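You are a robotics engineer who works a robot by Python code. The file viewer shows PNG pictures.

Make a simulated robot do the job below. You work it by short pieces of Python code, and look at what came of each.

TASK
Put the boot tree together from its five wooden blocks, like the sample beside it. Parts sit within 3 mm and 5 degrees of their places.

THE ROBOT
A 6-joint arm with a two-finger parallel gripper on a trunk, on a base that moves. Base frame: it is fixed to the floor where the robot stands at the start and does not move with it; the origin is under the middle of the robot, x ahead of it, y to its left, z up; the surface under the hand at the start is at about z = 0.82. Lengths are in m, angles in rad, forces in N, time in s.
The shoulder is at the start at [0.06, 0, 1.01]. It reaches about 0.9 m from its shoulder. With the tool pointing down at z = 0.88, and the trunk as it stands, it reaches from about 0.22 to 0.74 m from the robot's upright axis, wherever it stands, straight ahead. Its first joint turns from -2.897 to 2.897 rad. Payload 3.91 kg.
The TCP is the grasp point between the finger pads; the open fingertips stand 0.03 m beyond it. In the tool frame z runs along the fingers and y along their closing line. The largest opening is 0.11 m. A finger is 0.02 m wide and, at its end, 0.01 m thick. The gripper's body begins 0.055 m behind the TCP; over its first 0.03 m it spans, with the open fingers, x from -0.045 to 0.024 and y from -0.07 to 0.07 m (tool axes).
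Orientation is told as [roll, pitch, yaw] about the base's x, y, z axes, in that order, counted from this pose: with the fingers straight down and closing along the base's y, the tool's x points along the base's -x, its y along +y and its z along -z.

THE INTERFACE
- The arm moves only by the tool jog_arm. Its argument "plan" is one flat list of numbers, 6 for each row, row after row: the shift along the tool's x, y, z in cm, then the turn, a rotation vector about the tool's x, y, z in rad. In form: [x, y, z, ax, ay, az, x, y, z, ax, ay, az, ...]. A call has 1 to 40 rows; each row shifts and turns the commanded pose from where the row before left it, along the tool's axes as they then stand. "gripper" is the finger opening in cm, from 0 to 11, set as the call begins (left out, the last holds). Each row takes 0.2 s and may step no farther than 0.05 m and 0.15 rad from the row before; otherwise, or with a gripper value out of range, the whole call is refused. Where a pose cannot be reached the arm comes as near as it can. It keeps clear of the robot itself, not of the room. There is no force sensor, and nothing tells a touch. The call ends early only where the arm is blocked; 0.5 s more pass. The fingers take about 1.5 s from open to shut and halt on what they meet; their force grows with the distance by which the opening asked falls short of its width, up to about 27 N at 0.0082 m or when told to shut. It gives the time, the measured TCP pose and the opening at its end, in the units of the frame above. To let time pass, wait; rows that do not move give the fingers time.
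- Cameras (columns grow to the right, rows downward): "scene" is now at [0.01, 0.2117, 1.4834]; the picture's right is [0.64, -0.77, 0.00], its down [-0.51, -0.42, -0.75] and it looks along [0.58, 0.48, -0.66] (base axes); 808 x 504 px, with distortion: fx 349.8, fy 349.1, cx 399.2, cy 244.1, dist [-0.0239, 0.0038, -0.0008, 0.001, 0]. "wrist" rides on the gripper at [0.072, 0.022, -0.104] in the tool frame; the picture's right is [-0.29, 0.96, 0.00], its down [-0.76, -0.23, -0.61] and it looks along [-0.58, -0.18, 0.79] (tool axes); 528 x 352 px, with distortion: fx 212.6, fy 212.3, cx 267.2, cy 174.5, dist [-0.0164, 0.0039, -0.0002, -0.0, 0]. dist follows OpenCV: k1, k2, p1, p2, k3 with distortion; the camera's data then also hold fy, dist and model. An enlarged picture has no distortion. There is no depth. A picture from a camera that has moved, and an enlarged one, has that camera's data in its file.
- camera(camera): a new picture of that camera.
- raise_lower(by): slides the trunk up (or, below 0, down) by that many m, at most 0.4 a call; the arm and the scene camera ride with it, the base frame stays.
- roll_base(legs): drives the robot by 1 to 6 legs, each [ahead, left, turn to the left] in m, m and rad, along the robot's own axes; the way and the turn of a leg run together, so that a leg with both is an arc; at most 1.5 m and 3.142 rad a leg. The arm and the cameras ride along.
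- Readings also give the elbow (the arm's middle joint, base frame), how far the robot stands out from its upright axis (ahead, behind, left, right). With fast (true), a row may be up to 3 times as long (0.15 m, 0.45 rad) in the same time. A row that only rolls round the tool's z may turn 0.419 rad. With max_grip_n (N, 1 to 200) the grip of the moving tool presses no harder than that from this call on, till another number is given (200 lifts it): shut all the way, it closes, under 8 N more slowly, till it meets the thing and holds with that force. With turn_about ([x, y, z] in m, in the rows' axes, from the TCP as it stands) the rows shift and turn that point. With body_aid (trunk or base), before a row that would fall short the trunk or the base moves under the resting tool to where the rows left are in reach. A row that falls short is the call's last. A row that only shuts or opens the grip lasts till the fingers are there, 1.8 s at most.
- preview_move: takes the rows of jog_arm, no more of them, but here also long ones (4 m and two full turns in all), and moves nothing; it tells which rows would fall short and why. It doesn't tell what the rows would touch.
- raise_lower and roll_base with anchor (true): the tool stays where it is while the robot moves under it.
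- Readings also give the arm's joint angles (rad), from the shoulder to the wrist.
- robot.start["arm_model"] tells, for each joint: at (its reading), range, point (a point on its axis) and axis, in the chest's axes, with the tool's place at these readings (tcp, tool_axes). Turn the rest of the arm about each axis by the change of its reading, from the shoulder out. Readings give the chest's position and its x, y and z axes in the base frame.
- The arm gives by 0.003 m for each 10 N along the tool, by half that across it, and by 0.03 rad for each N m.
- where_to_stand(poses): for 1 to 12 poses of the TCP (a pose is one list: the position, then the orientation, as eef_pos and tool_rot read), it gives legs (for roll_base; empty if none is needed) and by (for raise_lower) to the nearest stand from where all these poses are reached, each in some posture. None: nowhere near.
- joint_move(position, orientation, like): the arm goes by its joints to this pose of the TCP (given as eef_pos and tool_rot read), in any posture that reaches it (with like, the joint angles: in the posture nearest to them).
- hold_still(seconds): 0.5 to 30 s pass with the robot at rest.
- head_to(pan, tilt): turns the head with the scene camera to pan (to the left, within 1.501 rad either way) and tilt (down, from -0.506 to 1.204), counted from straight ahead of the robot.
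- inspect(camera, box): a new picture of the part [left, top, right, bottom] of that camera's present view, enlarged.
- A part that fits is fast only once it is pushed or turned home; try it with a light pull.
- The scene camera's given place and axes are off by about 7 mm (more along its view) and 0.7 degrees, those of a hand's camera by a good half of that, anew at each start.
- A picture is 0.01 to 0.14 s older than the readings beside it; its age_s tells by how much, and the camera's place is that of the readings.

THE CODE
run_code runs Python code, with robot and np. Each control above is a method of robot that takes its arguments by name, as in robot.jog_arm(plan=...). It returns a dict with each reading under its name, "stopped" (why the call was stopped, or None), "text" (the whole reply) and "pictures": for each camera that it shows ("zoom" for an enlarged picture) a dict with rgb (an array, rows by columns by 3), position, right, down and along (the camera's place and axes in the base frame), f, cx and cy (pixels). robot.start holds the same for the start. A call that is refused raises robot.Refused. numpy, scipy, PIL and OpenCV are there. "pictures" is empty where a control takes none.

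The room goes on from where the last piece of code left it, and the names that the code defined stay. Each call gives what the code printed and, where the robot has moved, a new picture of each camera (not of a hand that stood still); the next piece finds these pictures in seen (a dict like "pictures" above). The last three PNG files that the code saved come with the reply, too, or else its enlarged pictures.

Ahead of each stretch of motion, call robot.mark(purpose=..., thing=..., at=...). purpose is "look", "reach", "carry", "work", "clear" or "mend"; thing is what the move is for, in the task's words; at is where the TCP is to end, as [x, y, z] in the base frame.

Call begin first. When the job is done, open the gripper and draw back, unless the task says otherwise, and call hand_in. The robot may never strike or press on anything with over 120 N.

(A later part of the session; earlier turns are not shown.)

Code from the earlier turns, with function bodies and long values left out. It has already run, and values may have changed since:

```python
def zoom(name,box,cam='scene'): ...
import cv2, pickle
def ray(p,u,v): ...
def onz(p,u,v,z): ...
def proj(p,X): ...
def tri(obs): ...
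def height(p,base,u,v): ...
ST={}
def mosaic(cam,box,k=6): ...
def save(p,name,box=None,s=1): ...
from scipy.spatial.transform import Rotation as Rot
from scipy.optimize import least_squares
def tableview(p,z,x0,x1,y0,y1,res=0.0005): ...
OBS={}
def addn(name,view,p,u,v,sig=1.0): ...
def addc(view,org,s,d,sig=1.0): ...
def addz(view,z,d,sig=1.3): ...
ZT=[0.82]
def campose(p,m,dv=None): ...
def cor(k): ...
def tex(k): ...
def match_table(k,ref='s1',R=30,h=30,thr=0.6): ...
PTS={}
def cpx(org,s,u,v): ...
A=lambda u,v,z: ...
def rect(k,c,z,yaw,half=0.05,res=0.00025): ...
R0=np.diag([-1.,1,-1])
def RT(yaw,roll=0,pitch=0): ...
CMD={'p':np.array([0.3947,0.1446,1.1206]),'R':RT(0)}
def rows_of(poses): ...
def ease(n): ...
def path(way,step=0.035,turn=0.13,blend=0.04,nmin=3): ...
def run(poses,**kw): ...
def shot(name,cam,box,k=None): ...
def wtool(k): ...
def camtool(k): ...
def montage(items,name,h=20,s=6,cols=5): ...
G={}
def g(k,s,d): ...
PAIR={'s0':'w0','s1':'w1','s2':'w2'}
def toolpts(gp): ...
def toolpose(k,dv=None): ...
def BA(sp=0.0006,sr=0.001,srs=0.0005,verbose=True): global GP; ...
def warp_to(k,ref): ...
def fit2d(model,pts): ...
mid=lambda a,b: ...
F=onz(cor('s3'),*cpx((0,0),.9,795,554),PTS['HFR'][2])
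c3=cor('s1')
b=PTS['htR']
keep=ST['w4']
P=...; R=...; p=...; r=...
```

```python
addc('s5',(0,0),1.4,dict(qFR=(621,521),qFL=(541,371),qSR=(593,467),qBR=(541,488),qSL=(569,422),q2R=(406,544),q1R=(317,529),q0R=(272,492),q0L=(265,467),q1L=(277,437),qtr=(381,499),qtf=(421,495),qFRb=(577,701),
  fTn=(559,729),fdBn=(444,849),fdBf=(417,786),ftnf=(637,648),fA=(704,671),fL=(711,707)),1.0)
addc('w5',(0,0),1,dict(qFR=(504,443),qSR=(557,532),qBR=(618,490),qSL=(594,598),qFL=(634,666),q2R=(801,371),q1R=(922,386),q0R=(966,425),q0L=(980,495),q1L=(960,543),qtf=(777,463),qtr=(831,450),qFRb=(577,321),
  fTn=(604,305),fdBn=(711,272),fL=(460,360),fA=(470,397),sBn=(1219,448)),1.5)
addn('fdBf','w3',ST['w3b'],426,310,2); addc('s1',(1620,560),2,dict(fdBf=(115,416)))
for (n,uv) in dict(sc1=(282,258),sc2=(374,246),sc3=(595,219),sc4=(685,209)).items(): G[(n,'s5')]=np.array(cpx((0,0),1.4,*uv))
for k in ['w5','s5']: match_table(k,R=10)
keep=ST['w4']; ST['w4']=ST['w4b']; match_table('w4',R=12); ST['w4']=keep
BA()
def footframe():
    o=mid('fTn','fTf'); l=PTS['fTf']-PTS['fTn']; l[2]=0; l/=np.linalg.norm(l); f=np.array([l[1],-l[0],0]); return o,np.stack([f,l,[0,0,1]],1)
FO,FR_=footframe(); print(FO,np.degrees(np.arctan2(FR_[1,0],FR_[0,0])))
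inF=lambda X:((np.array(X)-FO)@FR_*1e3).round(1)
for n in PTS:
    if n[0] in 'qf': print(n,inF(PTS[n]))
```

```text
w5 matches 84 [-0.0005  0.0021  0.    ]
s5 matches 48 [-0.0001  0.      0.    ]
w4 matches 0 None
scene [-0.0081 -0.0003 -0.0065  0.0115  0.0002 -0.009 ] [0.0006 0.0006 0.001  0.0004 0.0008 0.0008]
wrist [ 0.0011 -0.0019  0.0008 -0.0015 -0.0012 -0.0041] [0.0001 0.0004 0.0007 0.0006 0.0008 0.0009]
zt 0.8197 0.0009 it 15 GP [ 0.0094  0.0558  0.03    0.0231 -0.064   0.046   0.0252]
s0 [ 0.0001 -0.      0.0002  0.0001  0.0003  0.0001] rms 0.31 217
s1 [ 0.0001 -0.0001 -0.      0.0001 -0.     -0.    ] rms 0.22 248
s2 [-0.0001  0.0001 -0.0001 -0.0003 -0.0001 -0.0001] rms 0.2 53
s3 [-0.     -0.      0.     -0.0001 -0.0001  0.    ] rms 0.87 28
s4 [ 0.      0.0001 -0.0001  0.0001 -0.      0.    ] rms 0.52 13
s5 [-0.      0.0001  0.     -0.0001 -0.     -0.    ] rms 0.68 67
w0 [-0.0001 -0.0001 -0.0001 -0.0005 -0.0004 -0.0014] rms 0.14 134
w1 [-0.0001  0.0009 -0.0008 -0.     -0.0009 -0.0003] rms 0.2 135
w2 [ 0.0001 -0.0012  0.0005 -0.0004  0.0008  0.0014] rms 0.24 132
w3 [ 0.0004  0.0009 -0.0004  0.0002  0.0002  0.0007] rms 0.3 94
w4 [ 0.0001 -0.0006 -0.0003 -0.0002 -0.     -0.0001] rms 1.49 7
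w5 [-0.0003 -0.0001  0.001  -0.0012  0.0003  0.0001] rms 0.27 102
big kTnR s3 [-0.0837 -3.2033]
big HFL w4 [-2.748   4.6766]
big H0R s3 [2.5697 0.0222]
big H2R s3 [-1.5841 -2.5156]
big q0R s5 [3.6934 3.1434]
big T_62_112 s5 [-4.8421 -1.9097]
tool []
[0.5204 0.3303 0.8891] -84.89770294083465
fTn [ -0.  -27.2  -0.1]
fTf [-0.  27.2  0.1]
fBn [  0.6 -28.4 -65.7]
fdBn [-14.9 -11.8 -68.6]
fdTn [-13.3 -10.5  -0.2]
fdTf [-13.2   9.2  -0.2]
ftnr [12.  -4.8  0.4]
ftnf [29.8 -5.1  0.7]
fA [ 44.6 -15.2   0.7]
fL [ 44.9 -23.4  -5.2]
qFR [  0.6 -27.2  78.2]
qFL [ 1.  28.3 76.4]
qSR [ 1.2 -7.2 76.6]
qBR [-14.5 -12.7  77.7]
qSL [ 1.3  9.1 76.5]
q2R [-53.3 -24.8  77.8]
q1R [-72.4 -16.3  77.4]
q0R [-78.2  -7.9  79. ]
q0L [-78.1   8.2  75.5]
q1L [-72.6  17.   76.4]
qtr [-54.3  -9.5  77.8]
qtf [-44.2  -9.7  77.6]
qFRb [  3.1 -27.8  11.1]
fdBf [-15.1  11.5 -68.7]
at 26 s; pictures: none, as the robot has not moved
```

```python
def fitpose(model,obs,x0,prior=None,verbose=True):
    """model: name->mm in part frame; obs: list of (name,view,u,v,sigma); pose in the foot frame: mm, degrees"""
    cams={k:cor(k) for k in {o[1] for o in obs}}
    def W(x,P): return FO+(Rot.from_euler('xyz',x[3:6],degrees=True).apply(np.array(P,float))+x[:3])@FR_.T/1e3
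    def res(x):
        e=[(proj(cams[k],W(x,model[n]))[0]-[u,v])/s for n,k,u,v,s in obs]
        return np.r_[np.ravel(e),(x-np.array(x0))/np.array(prior if prior is not None else [1e3]*6)]
    s=least_squares(res,np.array(x0,float),loss='soft_l1'); C=np.sqrt(np.diag(np.linalg.inv(s.jac.T@s.jac)))
    if verbose:
        print('pose',s.x.round(2),'+-',C.round(2)); print([(o[0],o[1],e.round(1)) for o,e in zip(obs,s.fun[:-6].reshape(-1,2)) if np.abs(e).max()>1.8])
    return s.x,(lambda P,x=s.x:W(x,P))
def obs_of(prefix,views,model):
    return [(n[len(prefix):],k,x*ST[k]['f']+ST[k]['cx'],y*ST[k]['f']+ST[k]['cy'],s*ST[k]['f']) for n in OBS if n.startswith(prefix) and n[len(prefix):] in model for k,(x,y,s) in OBS[n].items() if k in views]
def overlay(k,lines,name,box=None,s=2,p=None):
    q=cor(k)
    if p is not None: q.update({a:p[a] for a in ['f','cx','cy','rgb']})
    im=q['rgb']
    if box is None:
        uv=np.concatenate([proj(q,L) for L,c in lines]); box=[int(max(0,uv[:,0].min()-30)),int(max(0,uv[:,1].min()-30)),int(uv[:,0].max()+30),int(uv[:,1].max()+30)]
    im=cv2.resize(im[box[1]:box[3],box[0]:box[2]],None,fx=s,fy=s,interpolation=cv2.INTER_CUBIC)
    for L,c in lines:
        uv=(proj(q,L)-box[:2]+.5)*s-.5
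        cv2.polylines(im,[np.round(uv*16).astype(np.int32)],False,c,1,cv2.LINE_AA,4)
    save(im,name); return box
HM={}
for n,(u,v) in dict(F=(0,27.3),S=(0,8.0),B=(-15.2,12.7)).items(): HM[n+'L']=(u,v,0);HM[n+'R']=(u,-v,0)
for n,(u,v) in {'2':(-54.4,24.7),'1':(-73.3,16.7),'0':(-79.1,7.1)}.items(): HM[n+'L']=(u,v,0);HM[n+'R']=(u,-v,0)
HM.update(tr=(-55.1,-9.9,0),tf=(-45.1,-9.9,0))
OBS.pop('q0R');OBS['HFL'].pop('w4');BA(verbose=False);FO,FR_=footframe()
x,Wq=fitpose(HM,obs_of('q',['s5','w5'],HM),[0,0,77,0,0,0])
fitpose(HM,obs_of('q',['w5'],HM),[0,0,77,0,0,0]);fitpose(HM,obs_of('q',['s5'],HM),x,prior=[9,9,.3,9,9,9])
WF=lambda P: FO+np.array(P,float)@FR_.T/1e3
outl=[HM[n] for n in ['FR','SR','BR','BL','SL','FL','2L','1L','0L','0R','1R','2R','FR']]
lines=[(Wq(outl),(255,0,0)),(Wq([HM['FR'],(0,-27.3,-70)]),(255,0,0)),(Wq([HM['SL'],(0,8,-40)]),(255,0,0)),(WF([(0,27.2,0),(0,-27.2,0),(0,-27.2,-69)]),(0,0,255)),(WF([(-15,-11.7,0),(-15,-11.7,-69),(-15,11.7,-69),(-15,11.7,0)]),(0,255,0))]
overlay('s5',lines,'o1',s=2.5);overlay('w5',lines,'o2',s=2)
```

```text
pose [ 0.88  0.48 77.21 -0.82 -0.14  0.19] +- [0.12 0.21 0.29 0.45 0.34 0.19]
[('2R', 's5', array([-2.2, -0.5]))]
pose [ 0.88  0.51 77.1  -0.36 -0.04  0.16] +- [0.14 0.23 0.4  0.65 0.53 0.24]
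[]
pose [ 0.93  0.49 77.24 -1.18 -0.19  0.35] +- [0.23 0.37 0.3  0.58 0.45 0.34]
[]
at 26 s; pictures: o1.png, o2.png
```

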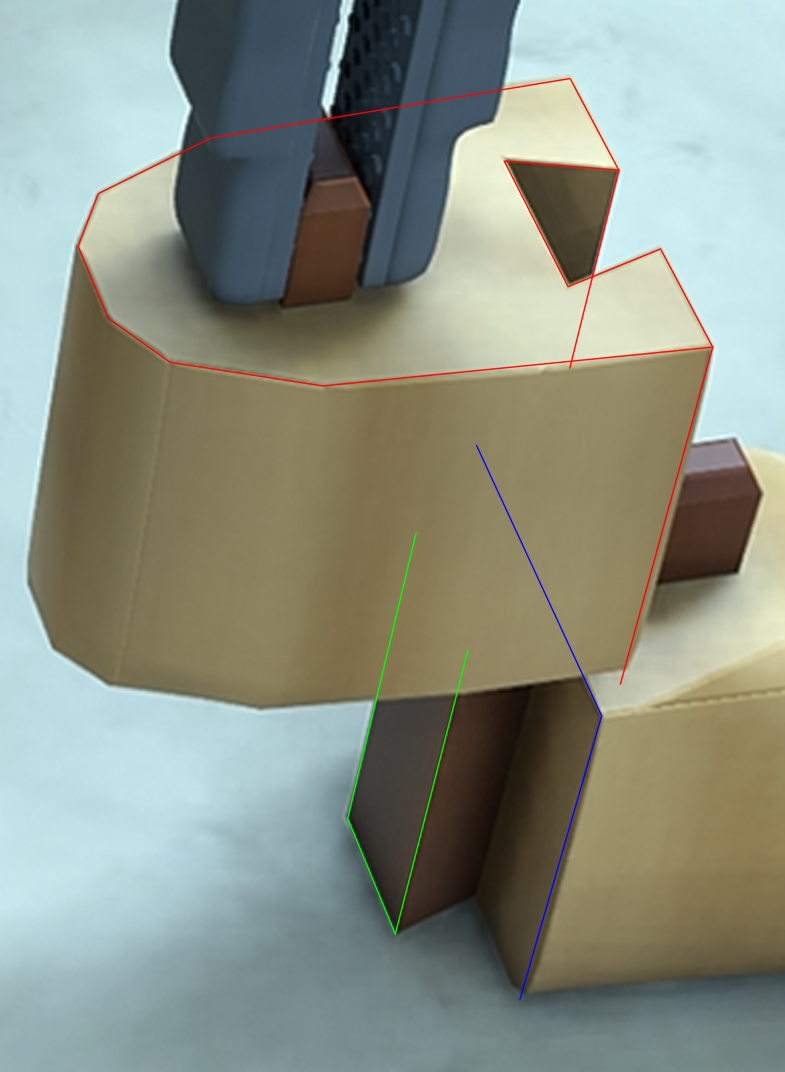

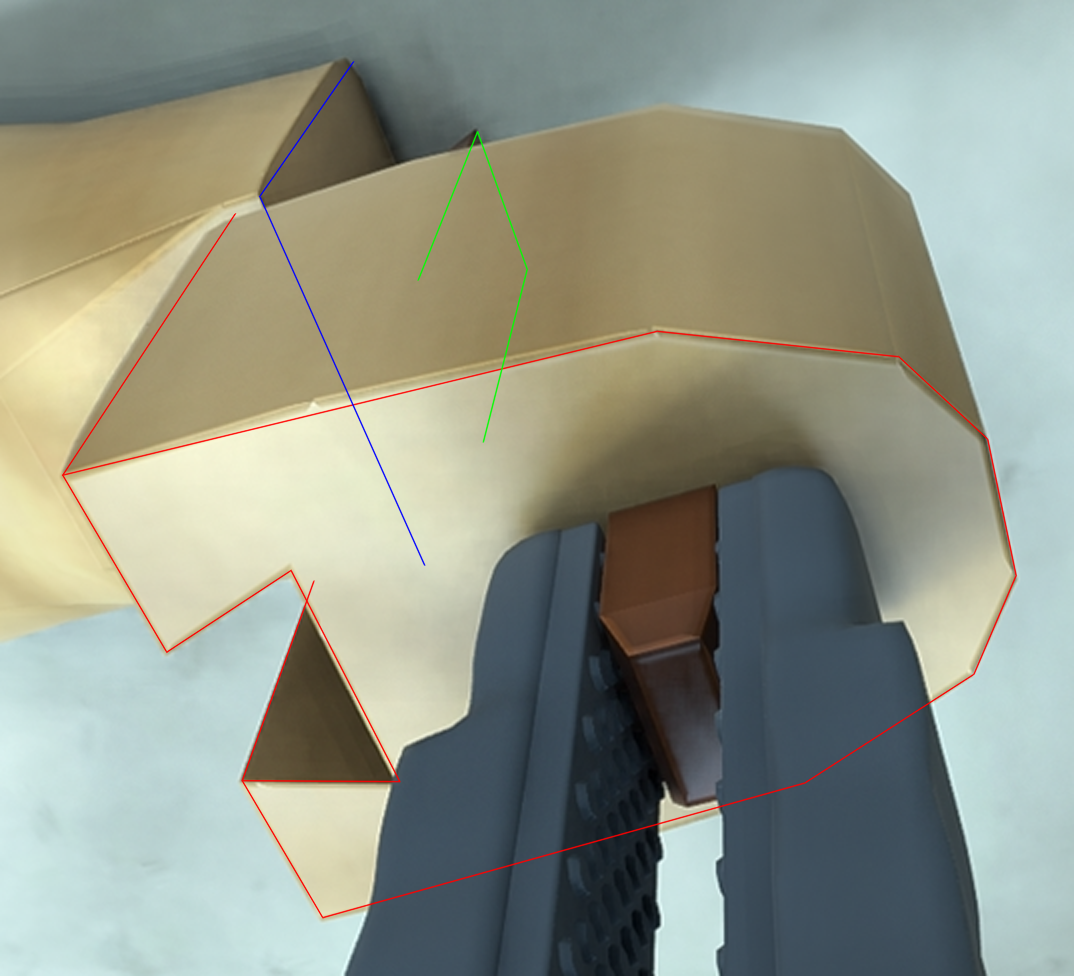

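```python
def step_to(p,e=None,n=3,**kw):
    if e is None: e=Rot.from_matrix(CMD['R']@R0).as_euler('xyz',degrees=True)
    return run(path([(p,e)],nmin=n),**kw)
tgt=CMD['p']+FR_@np.array([-2.1,-0.2,-5.5])/1e3
r=step_to(tgt,[0,0,5.1])
shot('w6','wrist',[130,20,400,200]); save(ST['w6'],'w6')
shot('s6','scene',[420,215,555,299]); save(ST['s6'],'s6',s=1.6); PAIR['s6']='w6'
p,R=camtool('w6'); print((p-CMD['p'])*1e3,Rot.from_matrix(R@CMD['R'].T).as_rotvec())
```

```text
t 26.4 cmd [0.5154 0.3822 0.9935] err mm [-0.3 -0.4  0.9] rot err [-0.0012  0.0019  0.004 ] gap 0.0095 trunk [-0.45, 0.14] [0.07, 0.508, 0.0, 1.412, 0.0, 1.225, -0.164]
[-0.7021 -1.1173  0.8661] [0.0005 0.003  0.003 ]
at 26 s; pictures: scene, wrist, w6.png, s6.png
```

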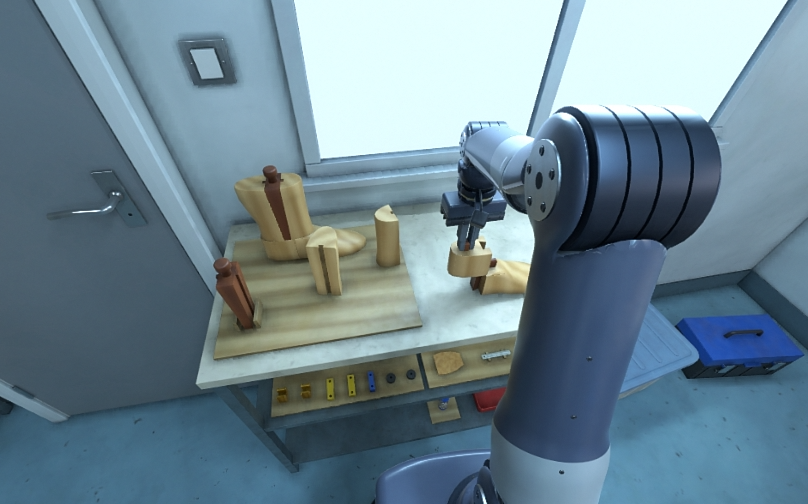

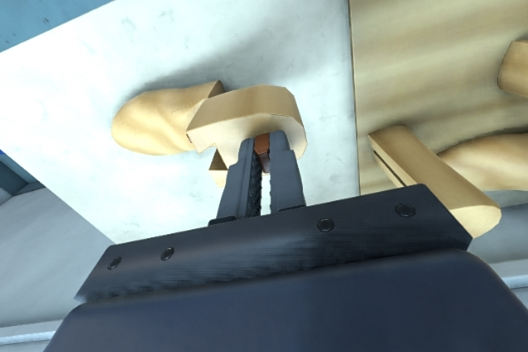

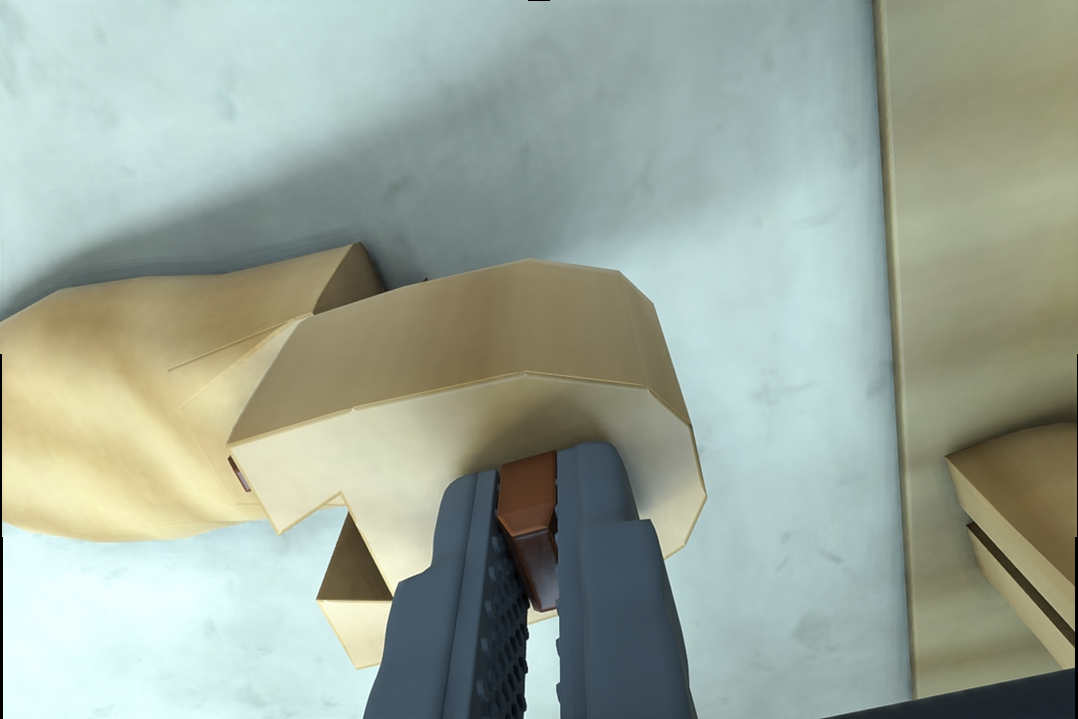

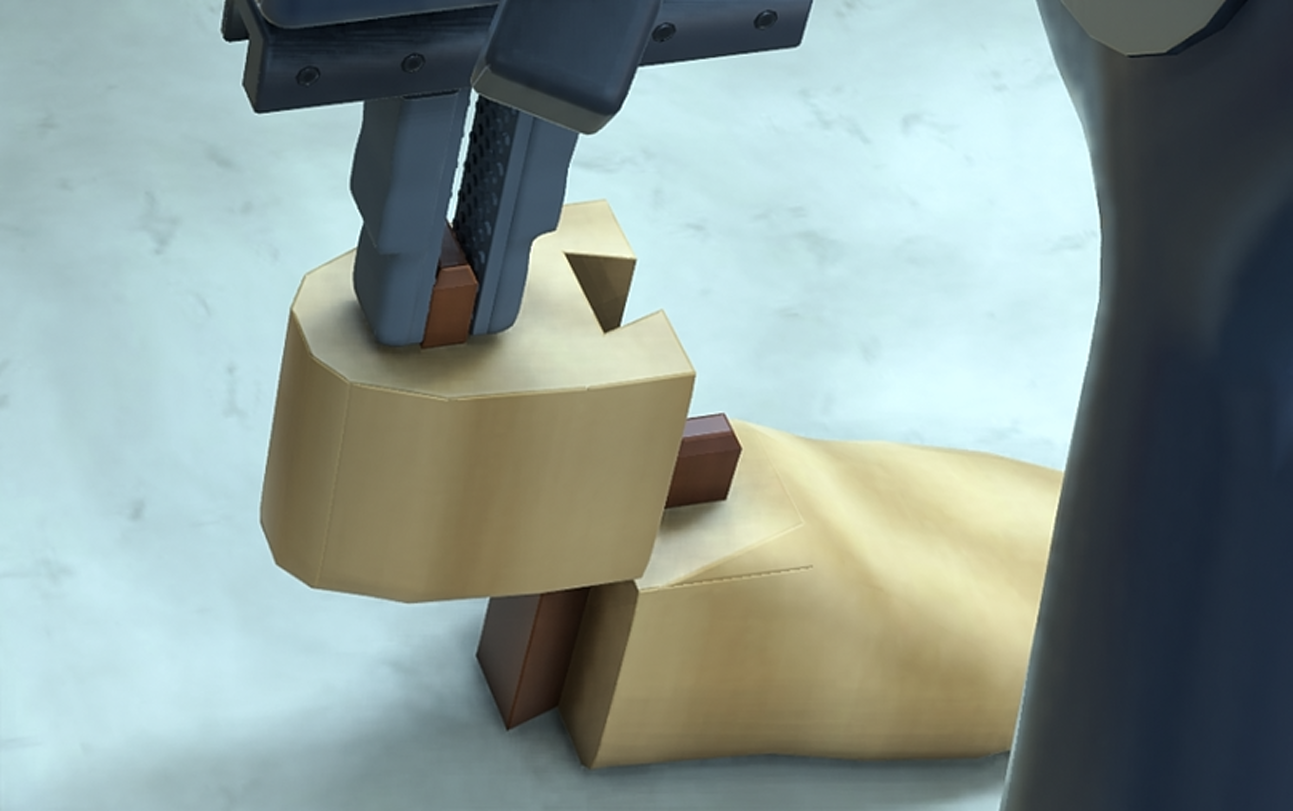

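```python
addc('s6',(0,0),1.6,dict(fTn=(638,590),fdBn=(510,729),fdBf=(476,657),ftnf=(727,499),fA=(803,524),fL=(812,566)),1.0)
addc('w6',(0,0),1,dict(fTn=(313,314),fL=(168,370),fA=(178,409),sBn=(946,456)),1.5)
for k in ['w6','s6']: match_table(k,R=10)
for (n,uv) in dict(sc1=(308,75),sc2=(413,62),sc3=(664,32),sc4=(766,19)).items(): G[(n,'s6')]=np.array(cpx((0,0),1.6,*uv))
BA(verbose=False);FO,FR_=footframe()
def ol(k,s,d,sig=1.0,org=(0,0)): return [(n,k,*cpx(org,s,u,v),sig) for n,(u,v) in d.items()]
HM['FRb']=(0,-28.4,-65.7)
ob=ol('s6',1.6,dict(FR=(695,374),FL=(604,199),SR=(662,310),BR=(604,333),BL=(563,252),SL=(636,260),tr=(421,349),tf=(466,344),FRb=(642,577),**{'2R':(449,398),'1R':(350,381),'0L':(290,310),'1L':(305,275)}))+\
   ol('w6',1,dict(FR=(227,445),SR=(279,534),BR=(341,492),SL=(316,600),FL=(358,668),FRb=(301,322),**{'2R':(524,372),'1R':(646,388),'0R':(691,427),'0L':(706,497),'1L':(685,545)}),1.5)
x,Wq=fitpose(HM,ob,[0,0,72,0,0,0]); print('bottom front',inF(Wq((0,0,-70))),'slot back',inF(Wq((-15.2,0,-70))))
print([(n,inF(PTS[n])) for n in ['fdBn','fdBf','fdTn','fdTf','fBn']])
```

```text
w6 matches 22 [-0.0004 -0.0004  0.    ]
s6 matches 38 [-0.      0.0001  0.    ]
pose [-1.06  0.76 71.72 -0.39 -0.29  0.25] +- [0.12 0.2  0.27 0.34 0.25 0.17]
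[('FRb', 'w6', array([ 4.4, -3.1]))]
bottom front [-0.7  0.3  1.7] slot back [-15.9   0.2   1.7]
[('fdBn', array([-14.8, -11.9, -68.5])), ('fdBf', array([-15.1,  11.5, -68.8])), ('fdTn', array([-13.3, -10.5,  -0.2])), ('fdTf', array([-13.2,   9.1,  -0.2])), ('fBn', array([  0.6, -28.5, -65.7]))]
at 26 s; pictures: none, as the robot has not moved
```

```python
robot.mark(purpose='carry',thing='heel block',at=[0.5153,0.3823,0.921])
r=step_to(CMD['p']+FR_@np.array([-0.15,-0.1,-10])/1e3,n=4)
shot('s7','scene',[420,215,555,299]); save(ST['s7'],'s7',s=1.6)
shot('w7','wrist',[170,60,302,148]); save(ST['w7'],'w7',s=1.5)
```

```text
t 27.4 cmd [0.5153 0.3823 0.9835] err mm [1.  0.1 2.1] rot err [-0.0012  0.0019  0.004 ] gap 0.0095 trunk [-0.45, 0.14] [0.07, 0.52, 0.0, 1.426, 0.0, 1.199, -0.162]
at 27 s; pictures: scene, wrist, s7.png, w7.png
```

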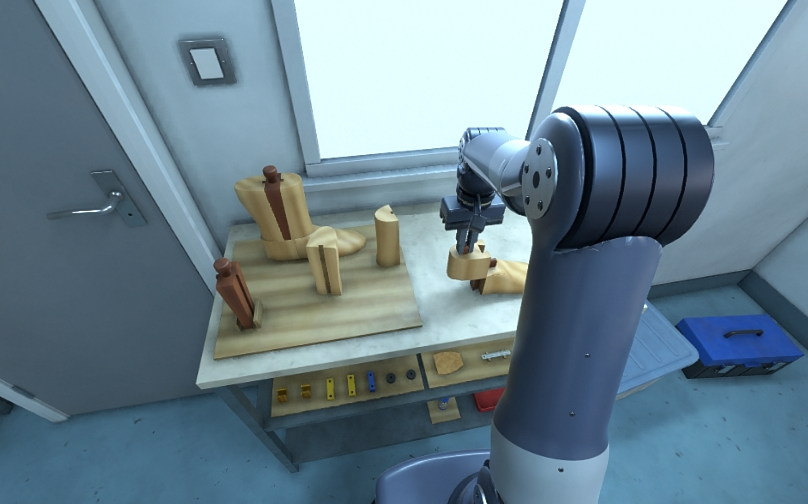

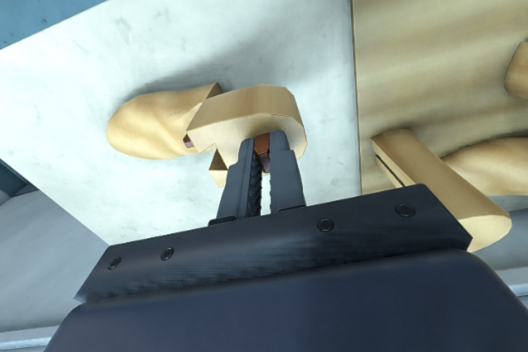

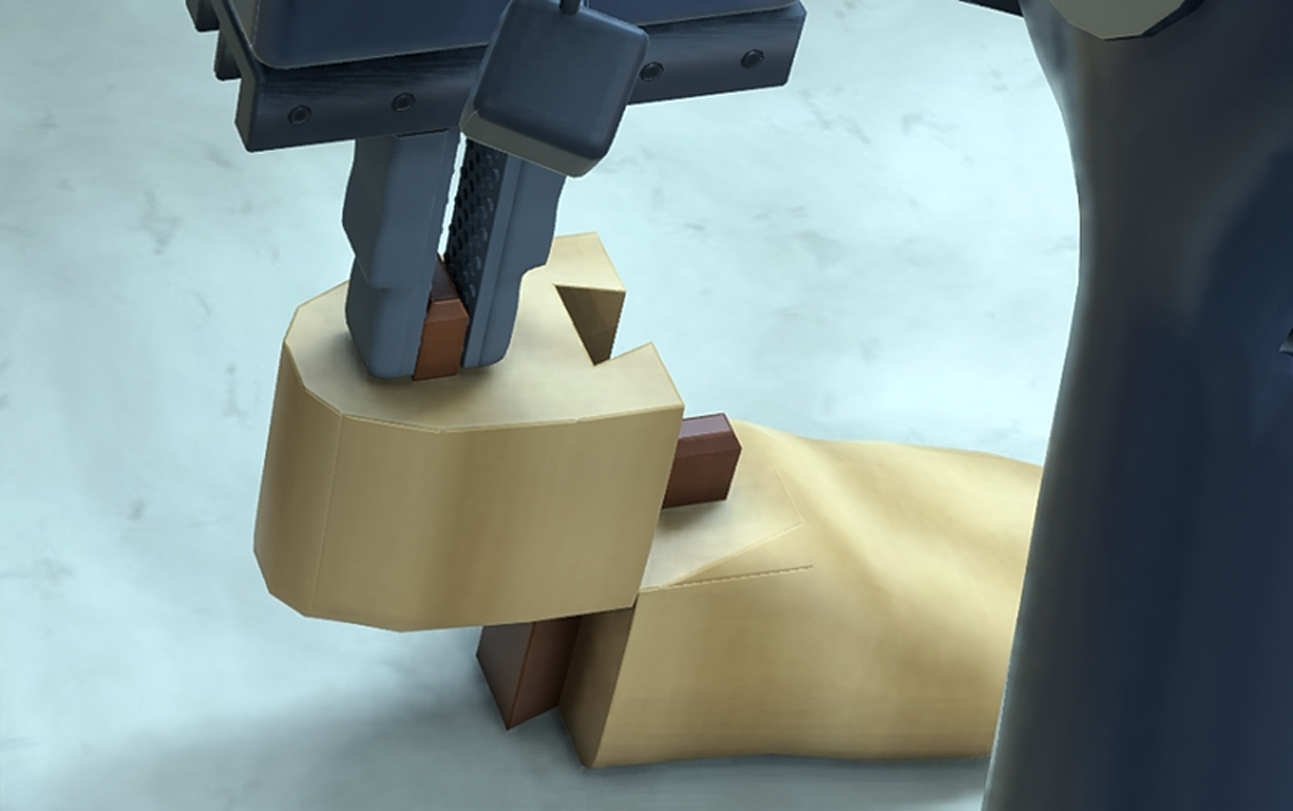

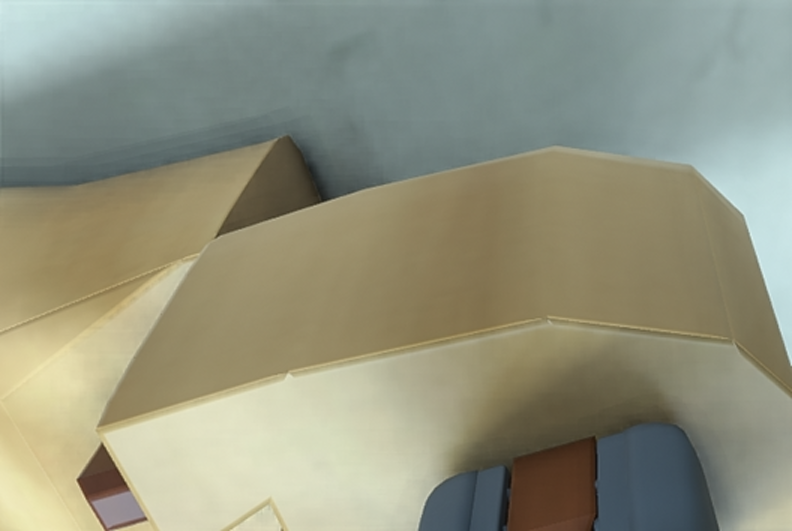

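```python
t=CMD['p']+FR_@np.array([0.6,-0.4,0])/1e3; t[2]=0.9205
r=run(path([(t,[0,0,5.0])],step=0.012))
shot('s8','scene',[420,225,555,309]); save(ST['s8'],'s8',s=1.6); PAIR['s8']='w8'
shot('w8','wrist',[60,20,400,220]); save(ST['w8'],'w8')
```

```text
t 29.2 cmd [0.515  0.3817 0.9205] err mm [ 1.1 -0.5  1.3] rot err [0.001  0.0001 0.0067] gap 0.0095 trunk [-0.45, 0.14] [0.073, 0.607, 0.0, 1.503, 0.002, 1.033, -0.166]
at 29 s; pictures: scene, wrist, s8.png, w8.png
```

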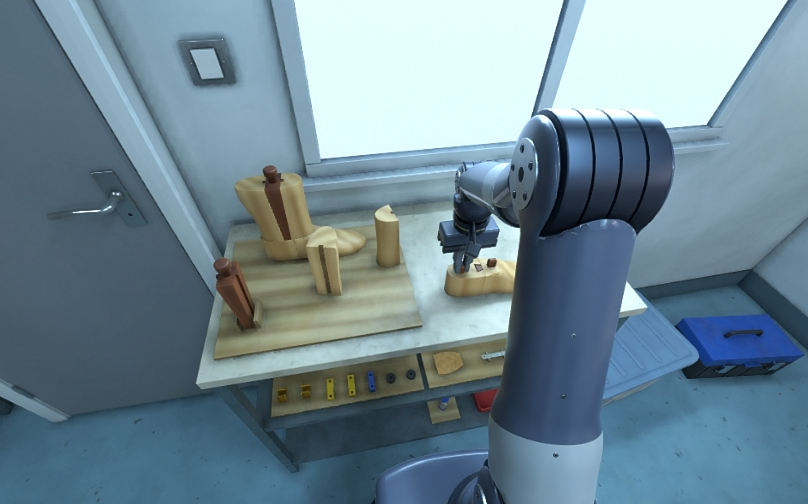

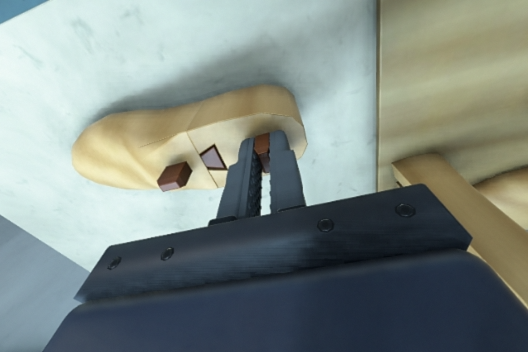

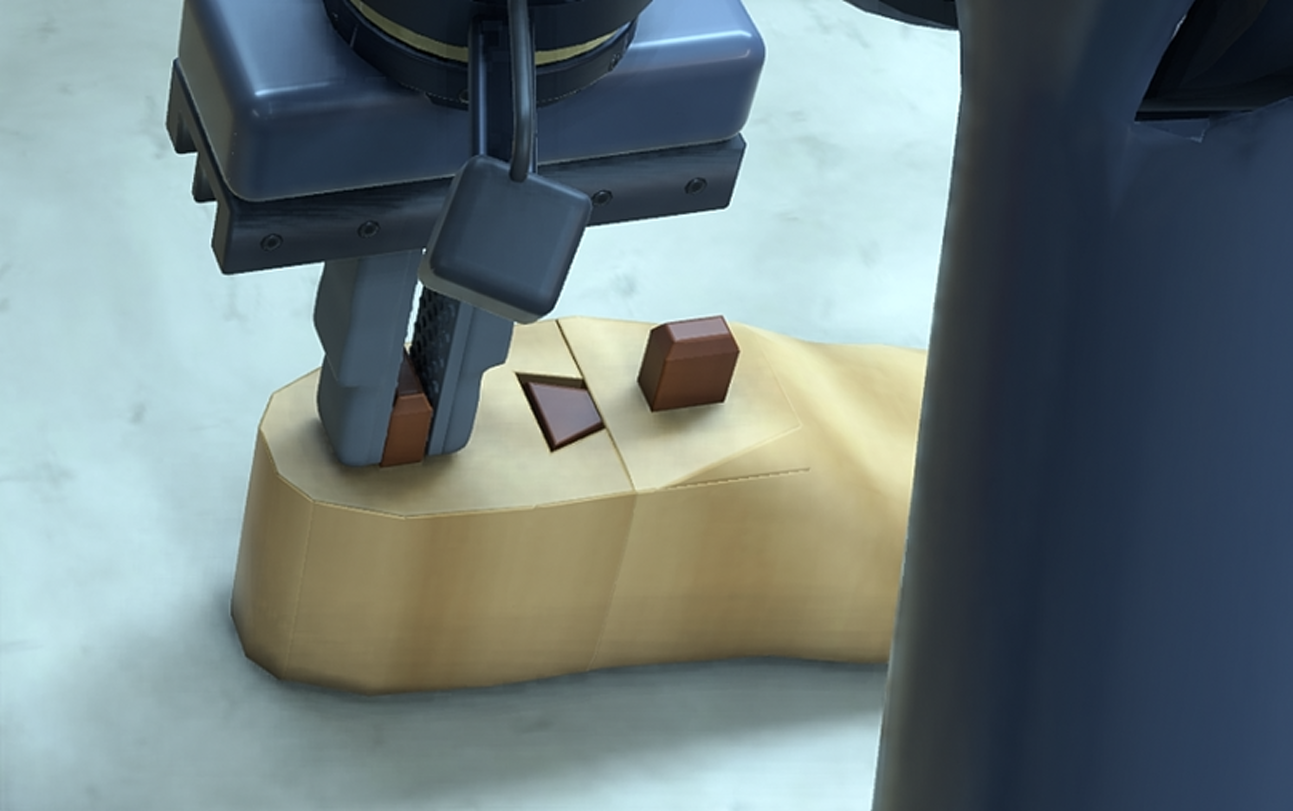

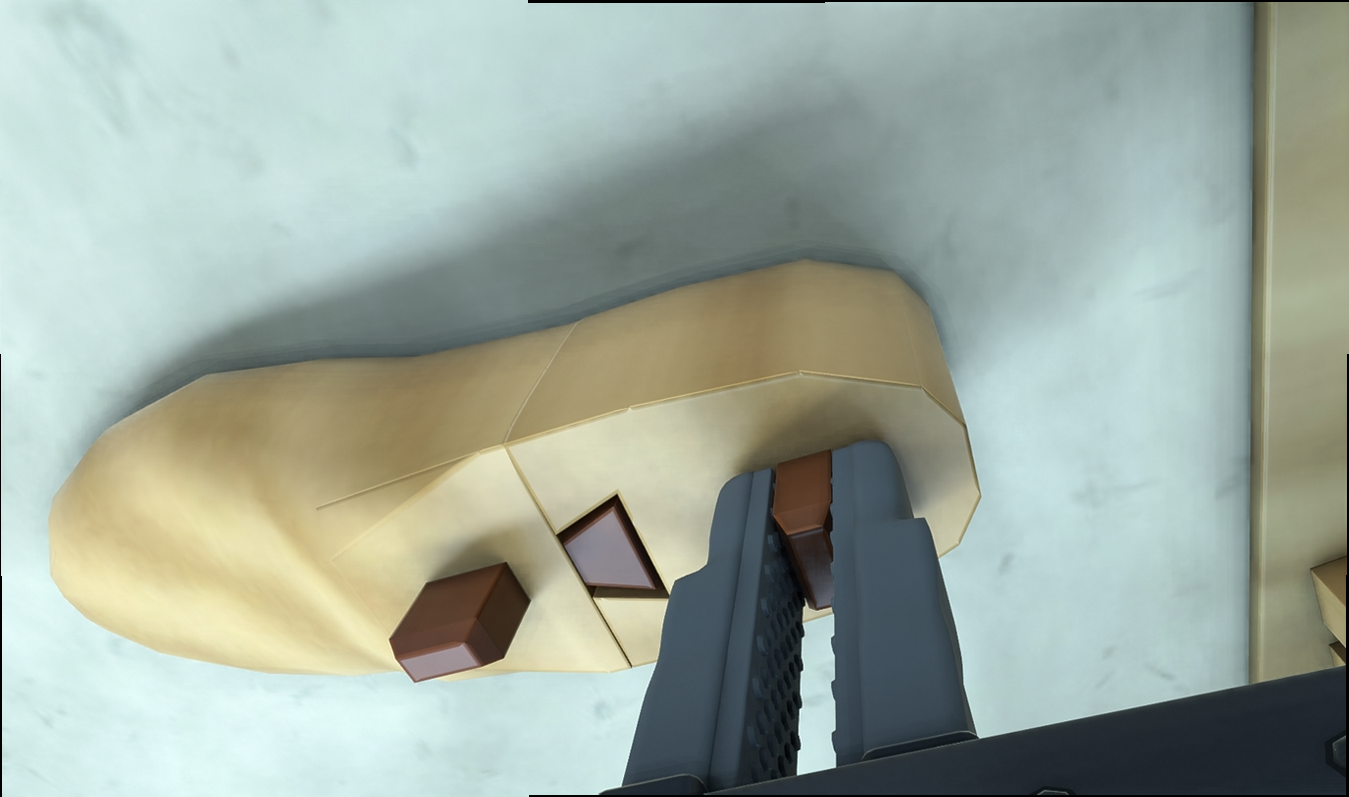

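```python
addc('s8',(0,0),1.6,dict(gTn=(634,491),gtnr=(652,411),gtnf=(724,402),gtfr=(638,378),gA=(801,426),gL=(809,469),gBR=(551,452),gBL=(515,373),g2R=(405,517),g1R=(313,501),gtr=(381,467),gtf=(424,462),gTf=(557,320)))
addc('w8',(0,0),1,dict(gTn=(504,444),gtnr=(507,562),gtnf=(427,582),gtfr=(529,600),gA=(331,561),gL=(317,509),gBR=(618,490),g2R=(801,371),g1R=(922,386),gtf=(777,463),gtr=(831,450),gTf=(631,667)),1.5)
for k in ['w8','s8']: match_table(k,R=10)
for (n,uv) in dict(sc1=(271,242),sc2=(369,229),sc3=(602,197),sc4=(696,185)).items(): G[(n,'s8')]=np.array(cpx((0,0),1.6,*uv))
BA(verbose=False);FO,FR_=footframe()
for n in PTS:
    if n[0]=='g': print(n,inF(PTS[n]))
c1=cor('s1'); zb=ZT[0]+0.0085
o=mid('mTnR','mTfR'); l=PTS['mTfR']-PTS['mTnR']; l[2]=0; l/=np.linalg.norm(l); f=np.array([l[1],-l[0],0]); print('sample',o,np.degrees(np.arctan2(f[1],f[0])))
kc=o-f*0.0152
def onplane(p,u,v,o,n):
    a,d=ray(p,u,v); return a+d*((o-a)@n)/(d@n)
im=ST['s1']['rgb'].astype(float)
for side,rng in [('front',range(150,440,22)),('back',range(195,480,22))]:
    out=[]
    for v in rng:
        row=im[v,230:800]; w=(row[:,0]-row[:,2])>12; idx=np.where(w)[0]
        u=230+(idx.max()+.5 if side=='front' else idx.min()-.5); X=onplane(c1,u,v,o,l)-kc; out.append(((X@f*1e3).round(1),(X[2]*1e3).round(0)))
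    print(side,[(float(a),float(b)) for a,b in out])
for n in ['sTn','sTf','sgn','sgf','sgbn','sgbf','sBn','cTL','cTR','cgL','cgR','cBL','cBR','kTnL','kTnR','kTfR','kBnL','kBnR','krn','krf']: print(n,PTS[n])
```

```text
w8 matches 15 [-0.0018 -0.0005  0.    ]
s8 matches 13 [0. 0. 0.]
gTn [ -1.5 -27.6   1.7]
gtnr [11.8 -4.2  0.1]
gtnf [29.5 -4.5  0.2]
gtfr [10.9  4.2  2.3]
gA [ 44.7 -14.3   0.1]
gL [ 44.2 -23.3  -5. ]
gBR [-16.9 -13.8   2.4]
g2R [-55.4 -25.3   1.2]
g1R [-74.2 -16.8   0.6]
gtr [-56.1  -9.9   0.9]
gtf [-46.1 -10.3   1. ]
gTf [ 0.8 29.2 -2. ]
sample [0.6644 0.7595 1.0477] -84.10576775805426
front [(58.7, -3.0), (58.7, -12.0), (58.3, -22.0), (57.9, -32.0), (57.9, -42.0), (57.5, -52.0), (57.1, -63.0), (57.0, -74.0), (57.0, -85.0), (57.3, -96.0), (57.7, -107.0), (58.8, -119.0), (59.5, -131.0), (80.5, -147.0)]
back [(-80.4, -4.0), (-82.0, -13.0), (-81.9, -23.0), (-81.6, -33.0), (-79.8, -43.0), (-77.4, -54.0), (-74.6, -65.0), (-72.0, -76.0), (-68.7, -87.0), (-65.3, -99.0), (-62.2, -111.0), (-62.4, -123.0), (-62.5, -135.0)]
sTn [0.5924 0.5133 0.9791]
sTf [0.649  0.5309 0.9788]
sgn [0.6165 0.5203 0.9786]
sgf [0.6263 0.5235 0.9784]
sgbn [0.6154 0.5258 0.9783]
sgbf [0.6248 0.5288 0.9783]
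sBn [0.5983 0.5069 0.8289]
cTL [0.5299 0.7055 0.9784]
cTR [0.5209 0.6471 0.9783]
cgL [0.527  0.6816 0.9779]
cgR [0.5246 0.6711 0.9785]
cBL [0.5237 0.7049 0.8272]
cBR [0.5144 0.6513 0.8287]
kTnL [0.4392 0.8586 0.9787]
kTnR [0.4417 0.8284 0.9786]
kTfR [0.5012 0.8343 0.9772]
kBnL [0.4445 0.8537 0.8255]
kBnR [0.445  0.8374 0.8266]
krn [0.4679 0.8259 0.9767]
krf [0.4765 0.8275 0.9755]
at 29 s; pictures: none, as the robot has not moved
```

```python
robot.mark(purpose='clear',thing='heel block',at=[0.515,0.382,0.97])
r=robot.jog_arm(plan=[0]*6,gripper=2.0); print(r['finger_gap'],r['t'])
SG=np.array([0.6149,0.5416,0.9637]); SE=[-2.3,0,17.3]
up=-RT(SE[2],SE[0],SE[1])[:,2]
robot.mark(purpose='reach',thing='shin block',at=list(SG))
P=path([([0.518,0.387,1.035],[0,0,6]),(SG+up*0.08,SE),(SG+up*0.058,SE)],blend=0.06)
print(len(P)); r=run(P,gripper=6.6)
shot('w9','wrist',[0,0,528,260]); save(ST['w9'],'w9',s=0.7)
shot('s9','scene',[290,160,560,310]); save(ST['s9'],'s9',s=0.9); PAIR['s9']='w9'
```

```text
0.0195 29.9
12
t 32.7 cmd [0.6142 0.5438 1.0217] err mm [0.4 0.5 0.4] rot err [-0.0046 -0.0014  0.0001] gap 0.0657 trunk [-0.45, 0.14] [-0.248, 0.784, 0.0, 0.88, -0.045, 1.475, -0.051]
at 33 s; pictures: scene, wrist, w9.png, s9.png
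```

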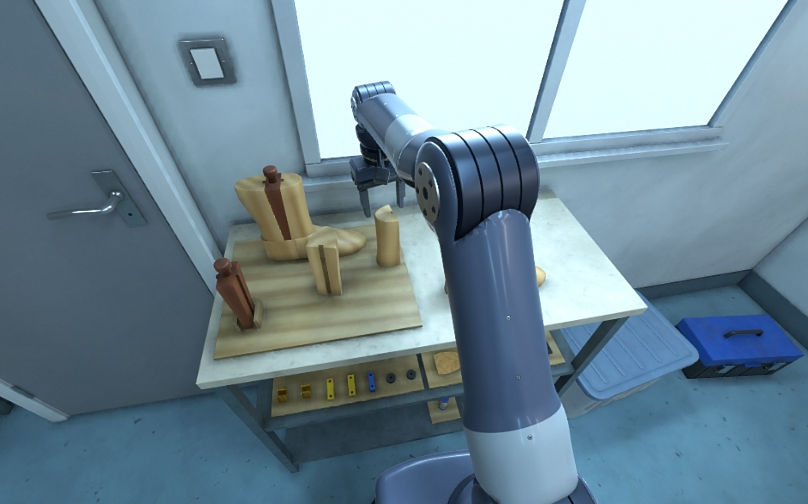

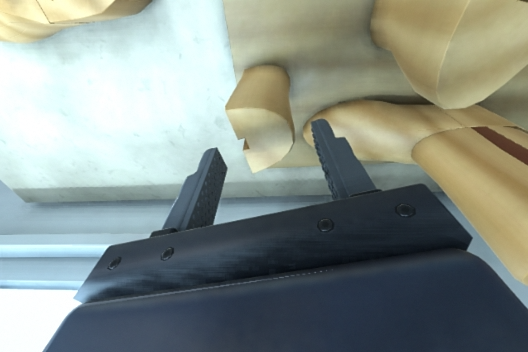

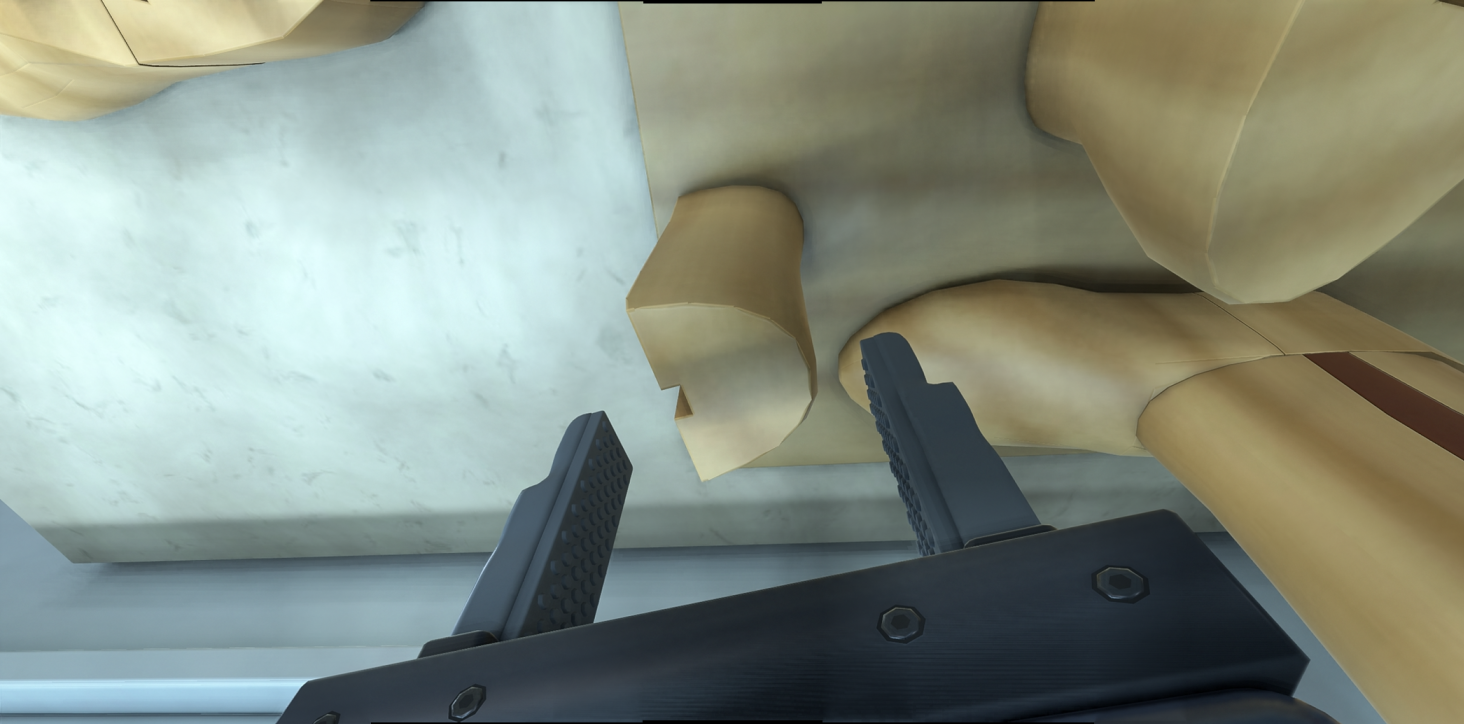

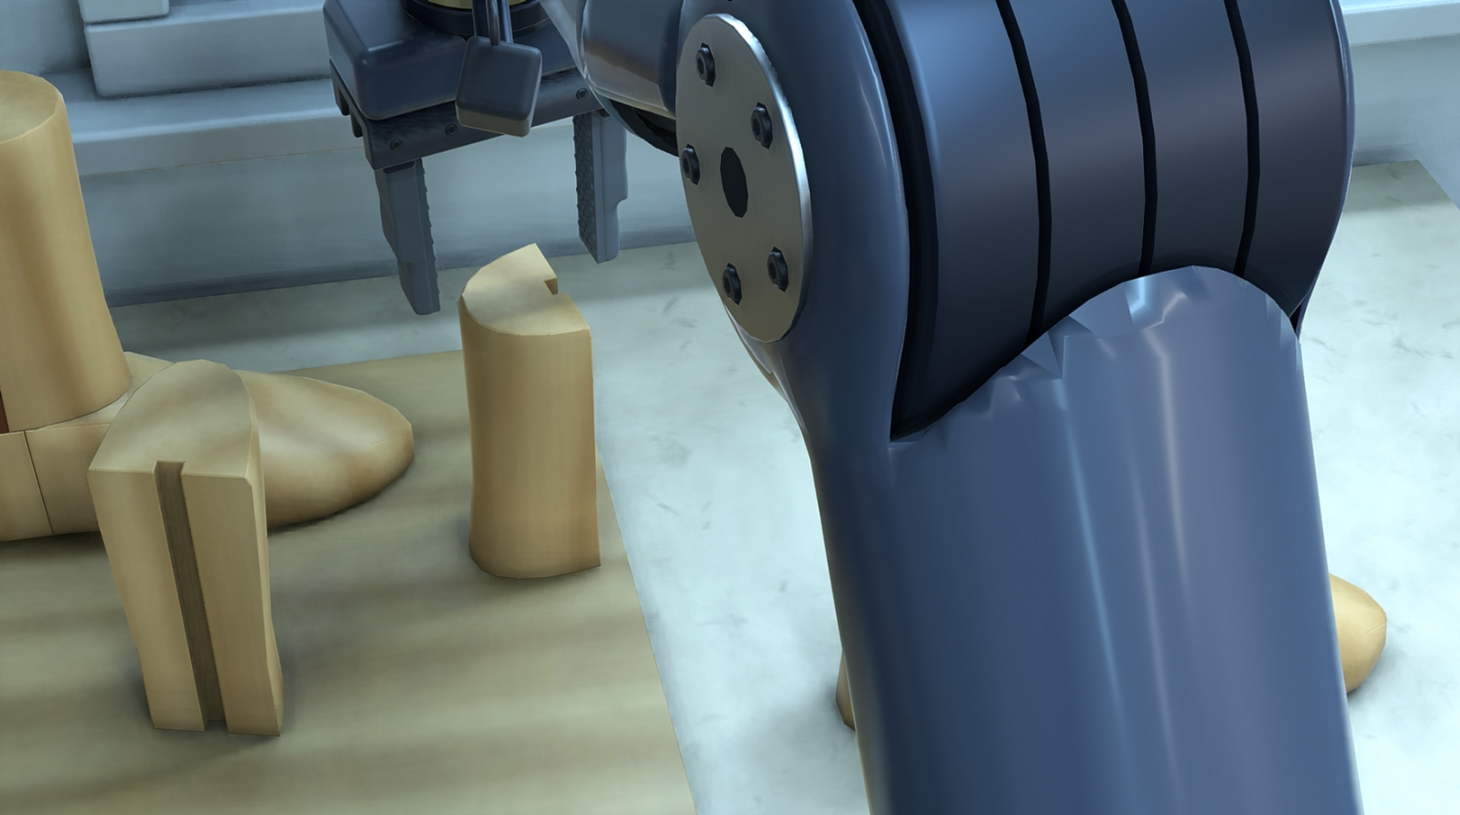

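```python
addc('w9',(0,0),.7,dict(sTn=(629,308),sTf=(703,481),sgn=(661,389),sgf=(675,418),sgbn=(680,385),sgbf=(692,414),sBn=(679,198)),2)
addc('s9',(0,0),.9,dict(sTn=(587,328),sTf=(535,243),sgn=(565,291),sgf=(556,277),sgbn=(552,294),sgbf=(544,280),sBn=(599,565),cTL=(89,469),cTR=(246,477),cBL=(153,726),cBR=(279,735)),1.2)
for k in ['w9','s9']: match_table(k,R=10)
for (n,uv) in dict(sc1=(396,145),sc2=(451,129),sc4=(582,93)).items(): G[(n,'s9')]=np.array(cpx((0,0),.9,*uv))
G.pop(('sc4','s9'))
BA();FO,FR_=footframe()
p,R=toolpose('w9'); print('tool',p,(p-CMD['p'])*1e3,Rot.from_matrix(R@CMD['R'].T).as_rotvec())
fs=np.array([-np.sin(np.radians(17.3)),np.cos(np.radians(17.3)),0]); ls=np.array([-fs[1],fs[0],0])
for n in ['sTn','sTf','sgn','sgf','sgbn','sgbf','sBn']: X=PTS[n]-SG; print(n,(np.array([X@fs,X@ls,X[2]])*1e3).round(1))
for uv,z in [((811,397),.9786),((816,385),.970)]:
    X=onz(cor('w9'),*cpx((0,0),.7,*uv),z)-SG; print((np.array([X@fs,X@ls,X[2]])*1e3).round(1))
```

```text
w9 matches 100 [-0.0008 -0.0001  0.    ]
s9 matches 25 [-0.0001  0.0001  0.    ]
scene [-0.0082 -0.0002 -0.0065  0.0114  0.0005 -0.0089] [0.0006 0.0006 0.001  0.0004 0.0008 0.0007]
wrist [ 0.0011 -0.0019  0.0008 -0.0016 -0.0011 -0.004 ] [0.0001 0.0004 0.0006 0.0005 0.0007 0.0008]
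zt 0.8195 0.0008 it 3 GP [ 0.0094  0.0558  0.03    0.0231 -0.064   0.046   0.0252]
s0 [-0.     -0.      0.0002  0.0001  0.0004  0.0002] rms 0.32 217
s1 [ 0.0001 -0.0001 -0.0001  0.     -0.0001  0.    ] rms 0.23 263
s2 [-0.0001  0.0001 -0.0001 -0.0003 -0.     -0.    ] rms 0.19 53
s3 [-0.     -0.      0.     -0.0001 -0.0001  0.0001] rms 0.88 27
s4 [ 0.0001  0.0001 -0.0001  0.0001 -0.      0.    ] rms 0.53 13
s5 [-0.0001  0.0001  0.     -0.0001 -0.      0.    ] rms 0.54 66
s6 [ 0.0001 -0.      0.      0.      0.     -0.0002] rms 0.26 44
s8 [-0.      0.     -0.0002  0.     -0.0001 -0.0002] rms 0.3 25
s9 [-0.     -0.      0.0001 -0.0001  0.      0.    ] rms 0.26 36
w0 [-0.0003 -0.0002 -0.0001 -0.0008 -0.0002 -0.0015] rms 0.15 134
w1 [-0.0003  0.0008 -0.0009 -0.0002 -0.0007 -0.0004] rms 0.21 135
w2 [-0.0001 -0.0013  0.0004 -0.0007  0.001   0.0013] rms 0.25 132
w3 [ 0.0002  0.0008 -0.0005 -0.      0.0003  0.0006] rms 0.32 94
w4 [-0.0001 -0.0006 -0.0005 -0.0003  0.0001 -0.0001] rms 0.34 6
w5 [-0.0006 -0.0002  0.0009 -0.0014  0.0004  0.    ] rms 0.27 101
w6 [ 0.0001  0.0003 -0.0001  0.     -0.0003 -0.0004] rms 0.3 26
w8 [0.0007 0.0007 0.0011 0.001  0.0004 0.0007] rms 0.25 27
w9 [ 0.0004 -0.0003 -0.0004  0.0003 -0.0011  0.0004] rms 0.18 107
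big kTnR s3 [-0.0835 -3.1689]
big H0R s3 [2.5848 0.0275]
big H2R s3 [-1.5758 -2.5083]
big T_62_112 s5 [-4.845  -1.9073]
tool []
tool [0.6135 0.5442 1.0224] [-0.7534  0.4183  0.7816] [-0.0032 -0.0022 -0.001 ]
sTn [-20.2  28.9  14.6]
sTf [-20.3 -29.7  14.7]
sgn [-20.7   4.5  14.7]
sgf [-20.5  -5.7  14.4]
sgbn [-15.1   4.2  14.6]
sgbf [-15.1  -5.7  14.5]
sBn [ -28.2   26.  -135. ]
[19.8 -9.  14.9]
[ 21.4 -10.3   6.3]
at 33 s; pictures: none, as the robot has not moved
```

```python
robot.mark(purpose='reach',thing='shin block',at=list(SG))
r=run(path([(SG+fs*0.0002-ls*0.0003+[0,0,-0.0005],SE)],step=0.025))
shot('w10','wrist',[170,60,360,240]); save(ST['w10'],'w10')
r=robot.jog_arm(plan=[0]*6,gripper=0); print(r['finger_gap'],r['stopped'])
shot('w11','wrist',[170,60,360,240]); save(ST['w11'],'w11')
shot('s11','scene',[320,185,455,269]); save(ST['s11'],'s11',s=1.5)
```

```text
t 34.2 cmd [0.6151 0.5419 0.9632] err mm [-0.2  1.2 -0.4] rot err [-0.0046 -0.0014  0.0001] gap 0.0657 trunk [-0.45, 0.14] [-0.243, 0.831, 0.0, 0.979, -0.045, 1.328, -0.049]
0.0449 None
at 35 s; pictures: scene, wrist, w10.png, w11.png, s11.png
```

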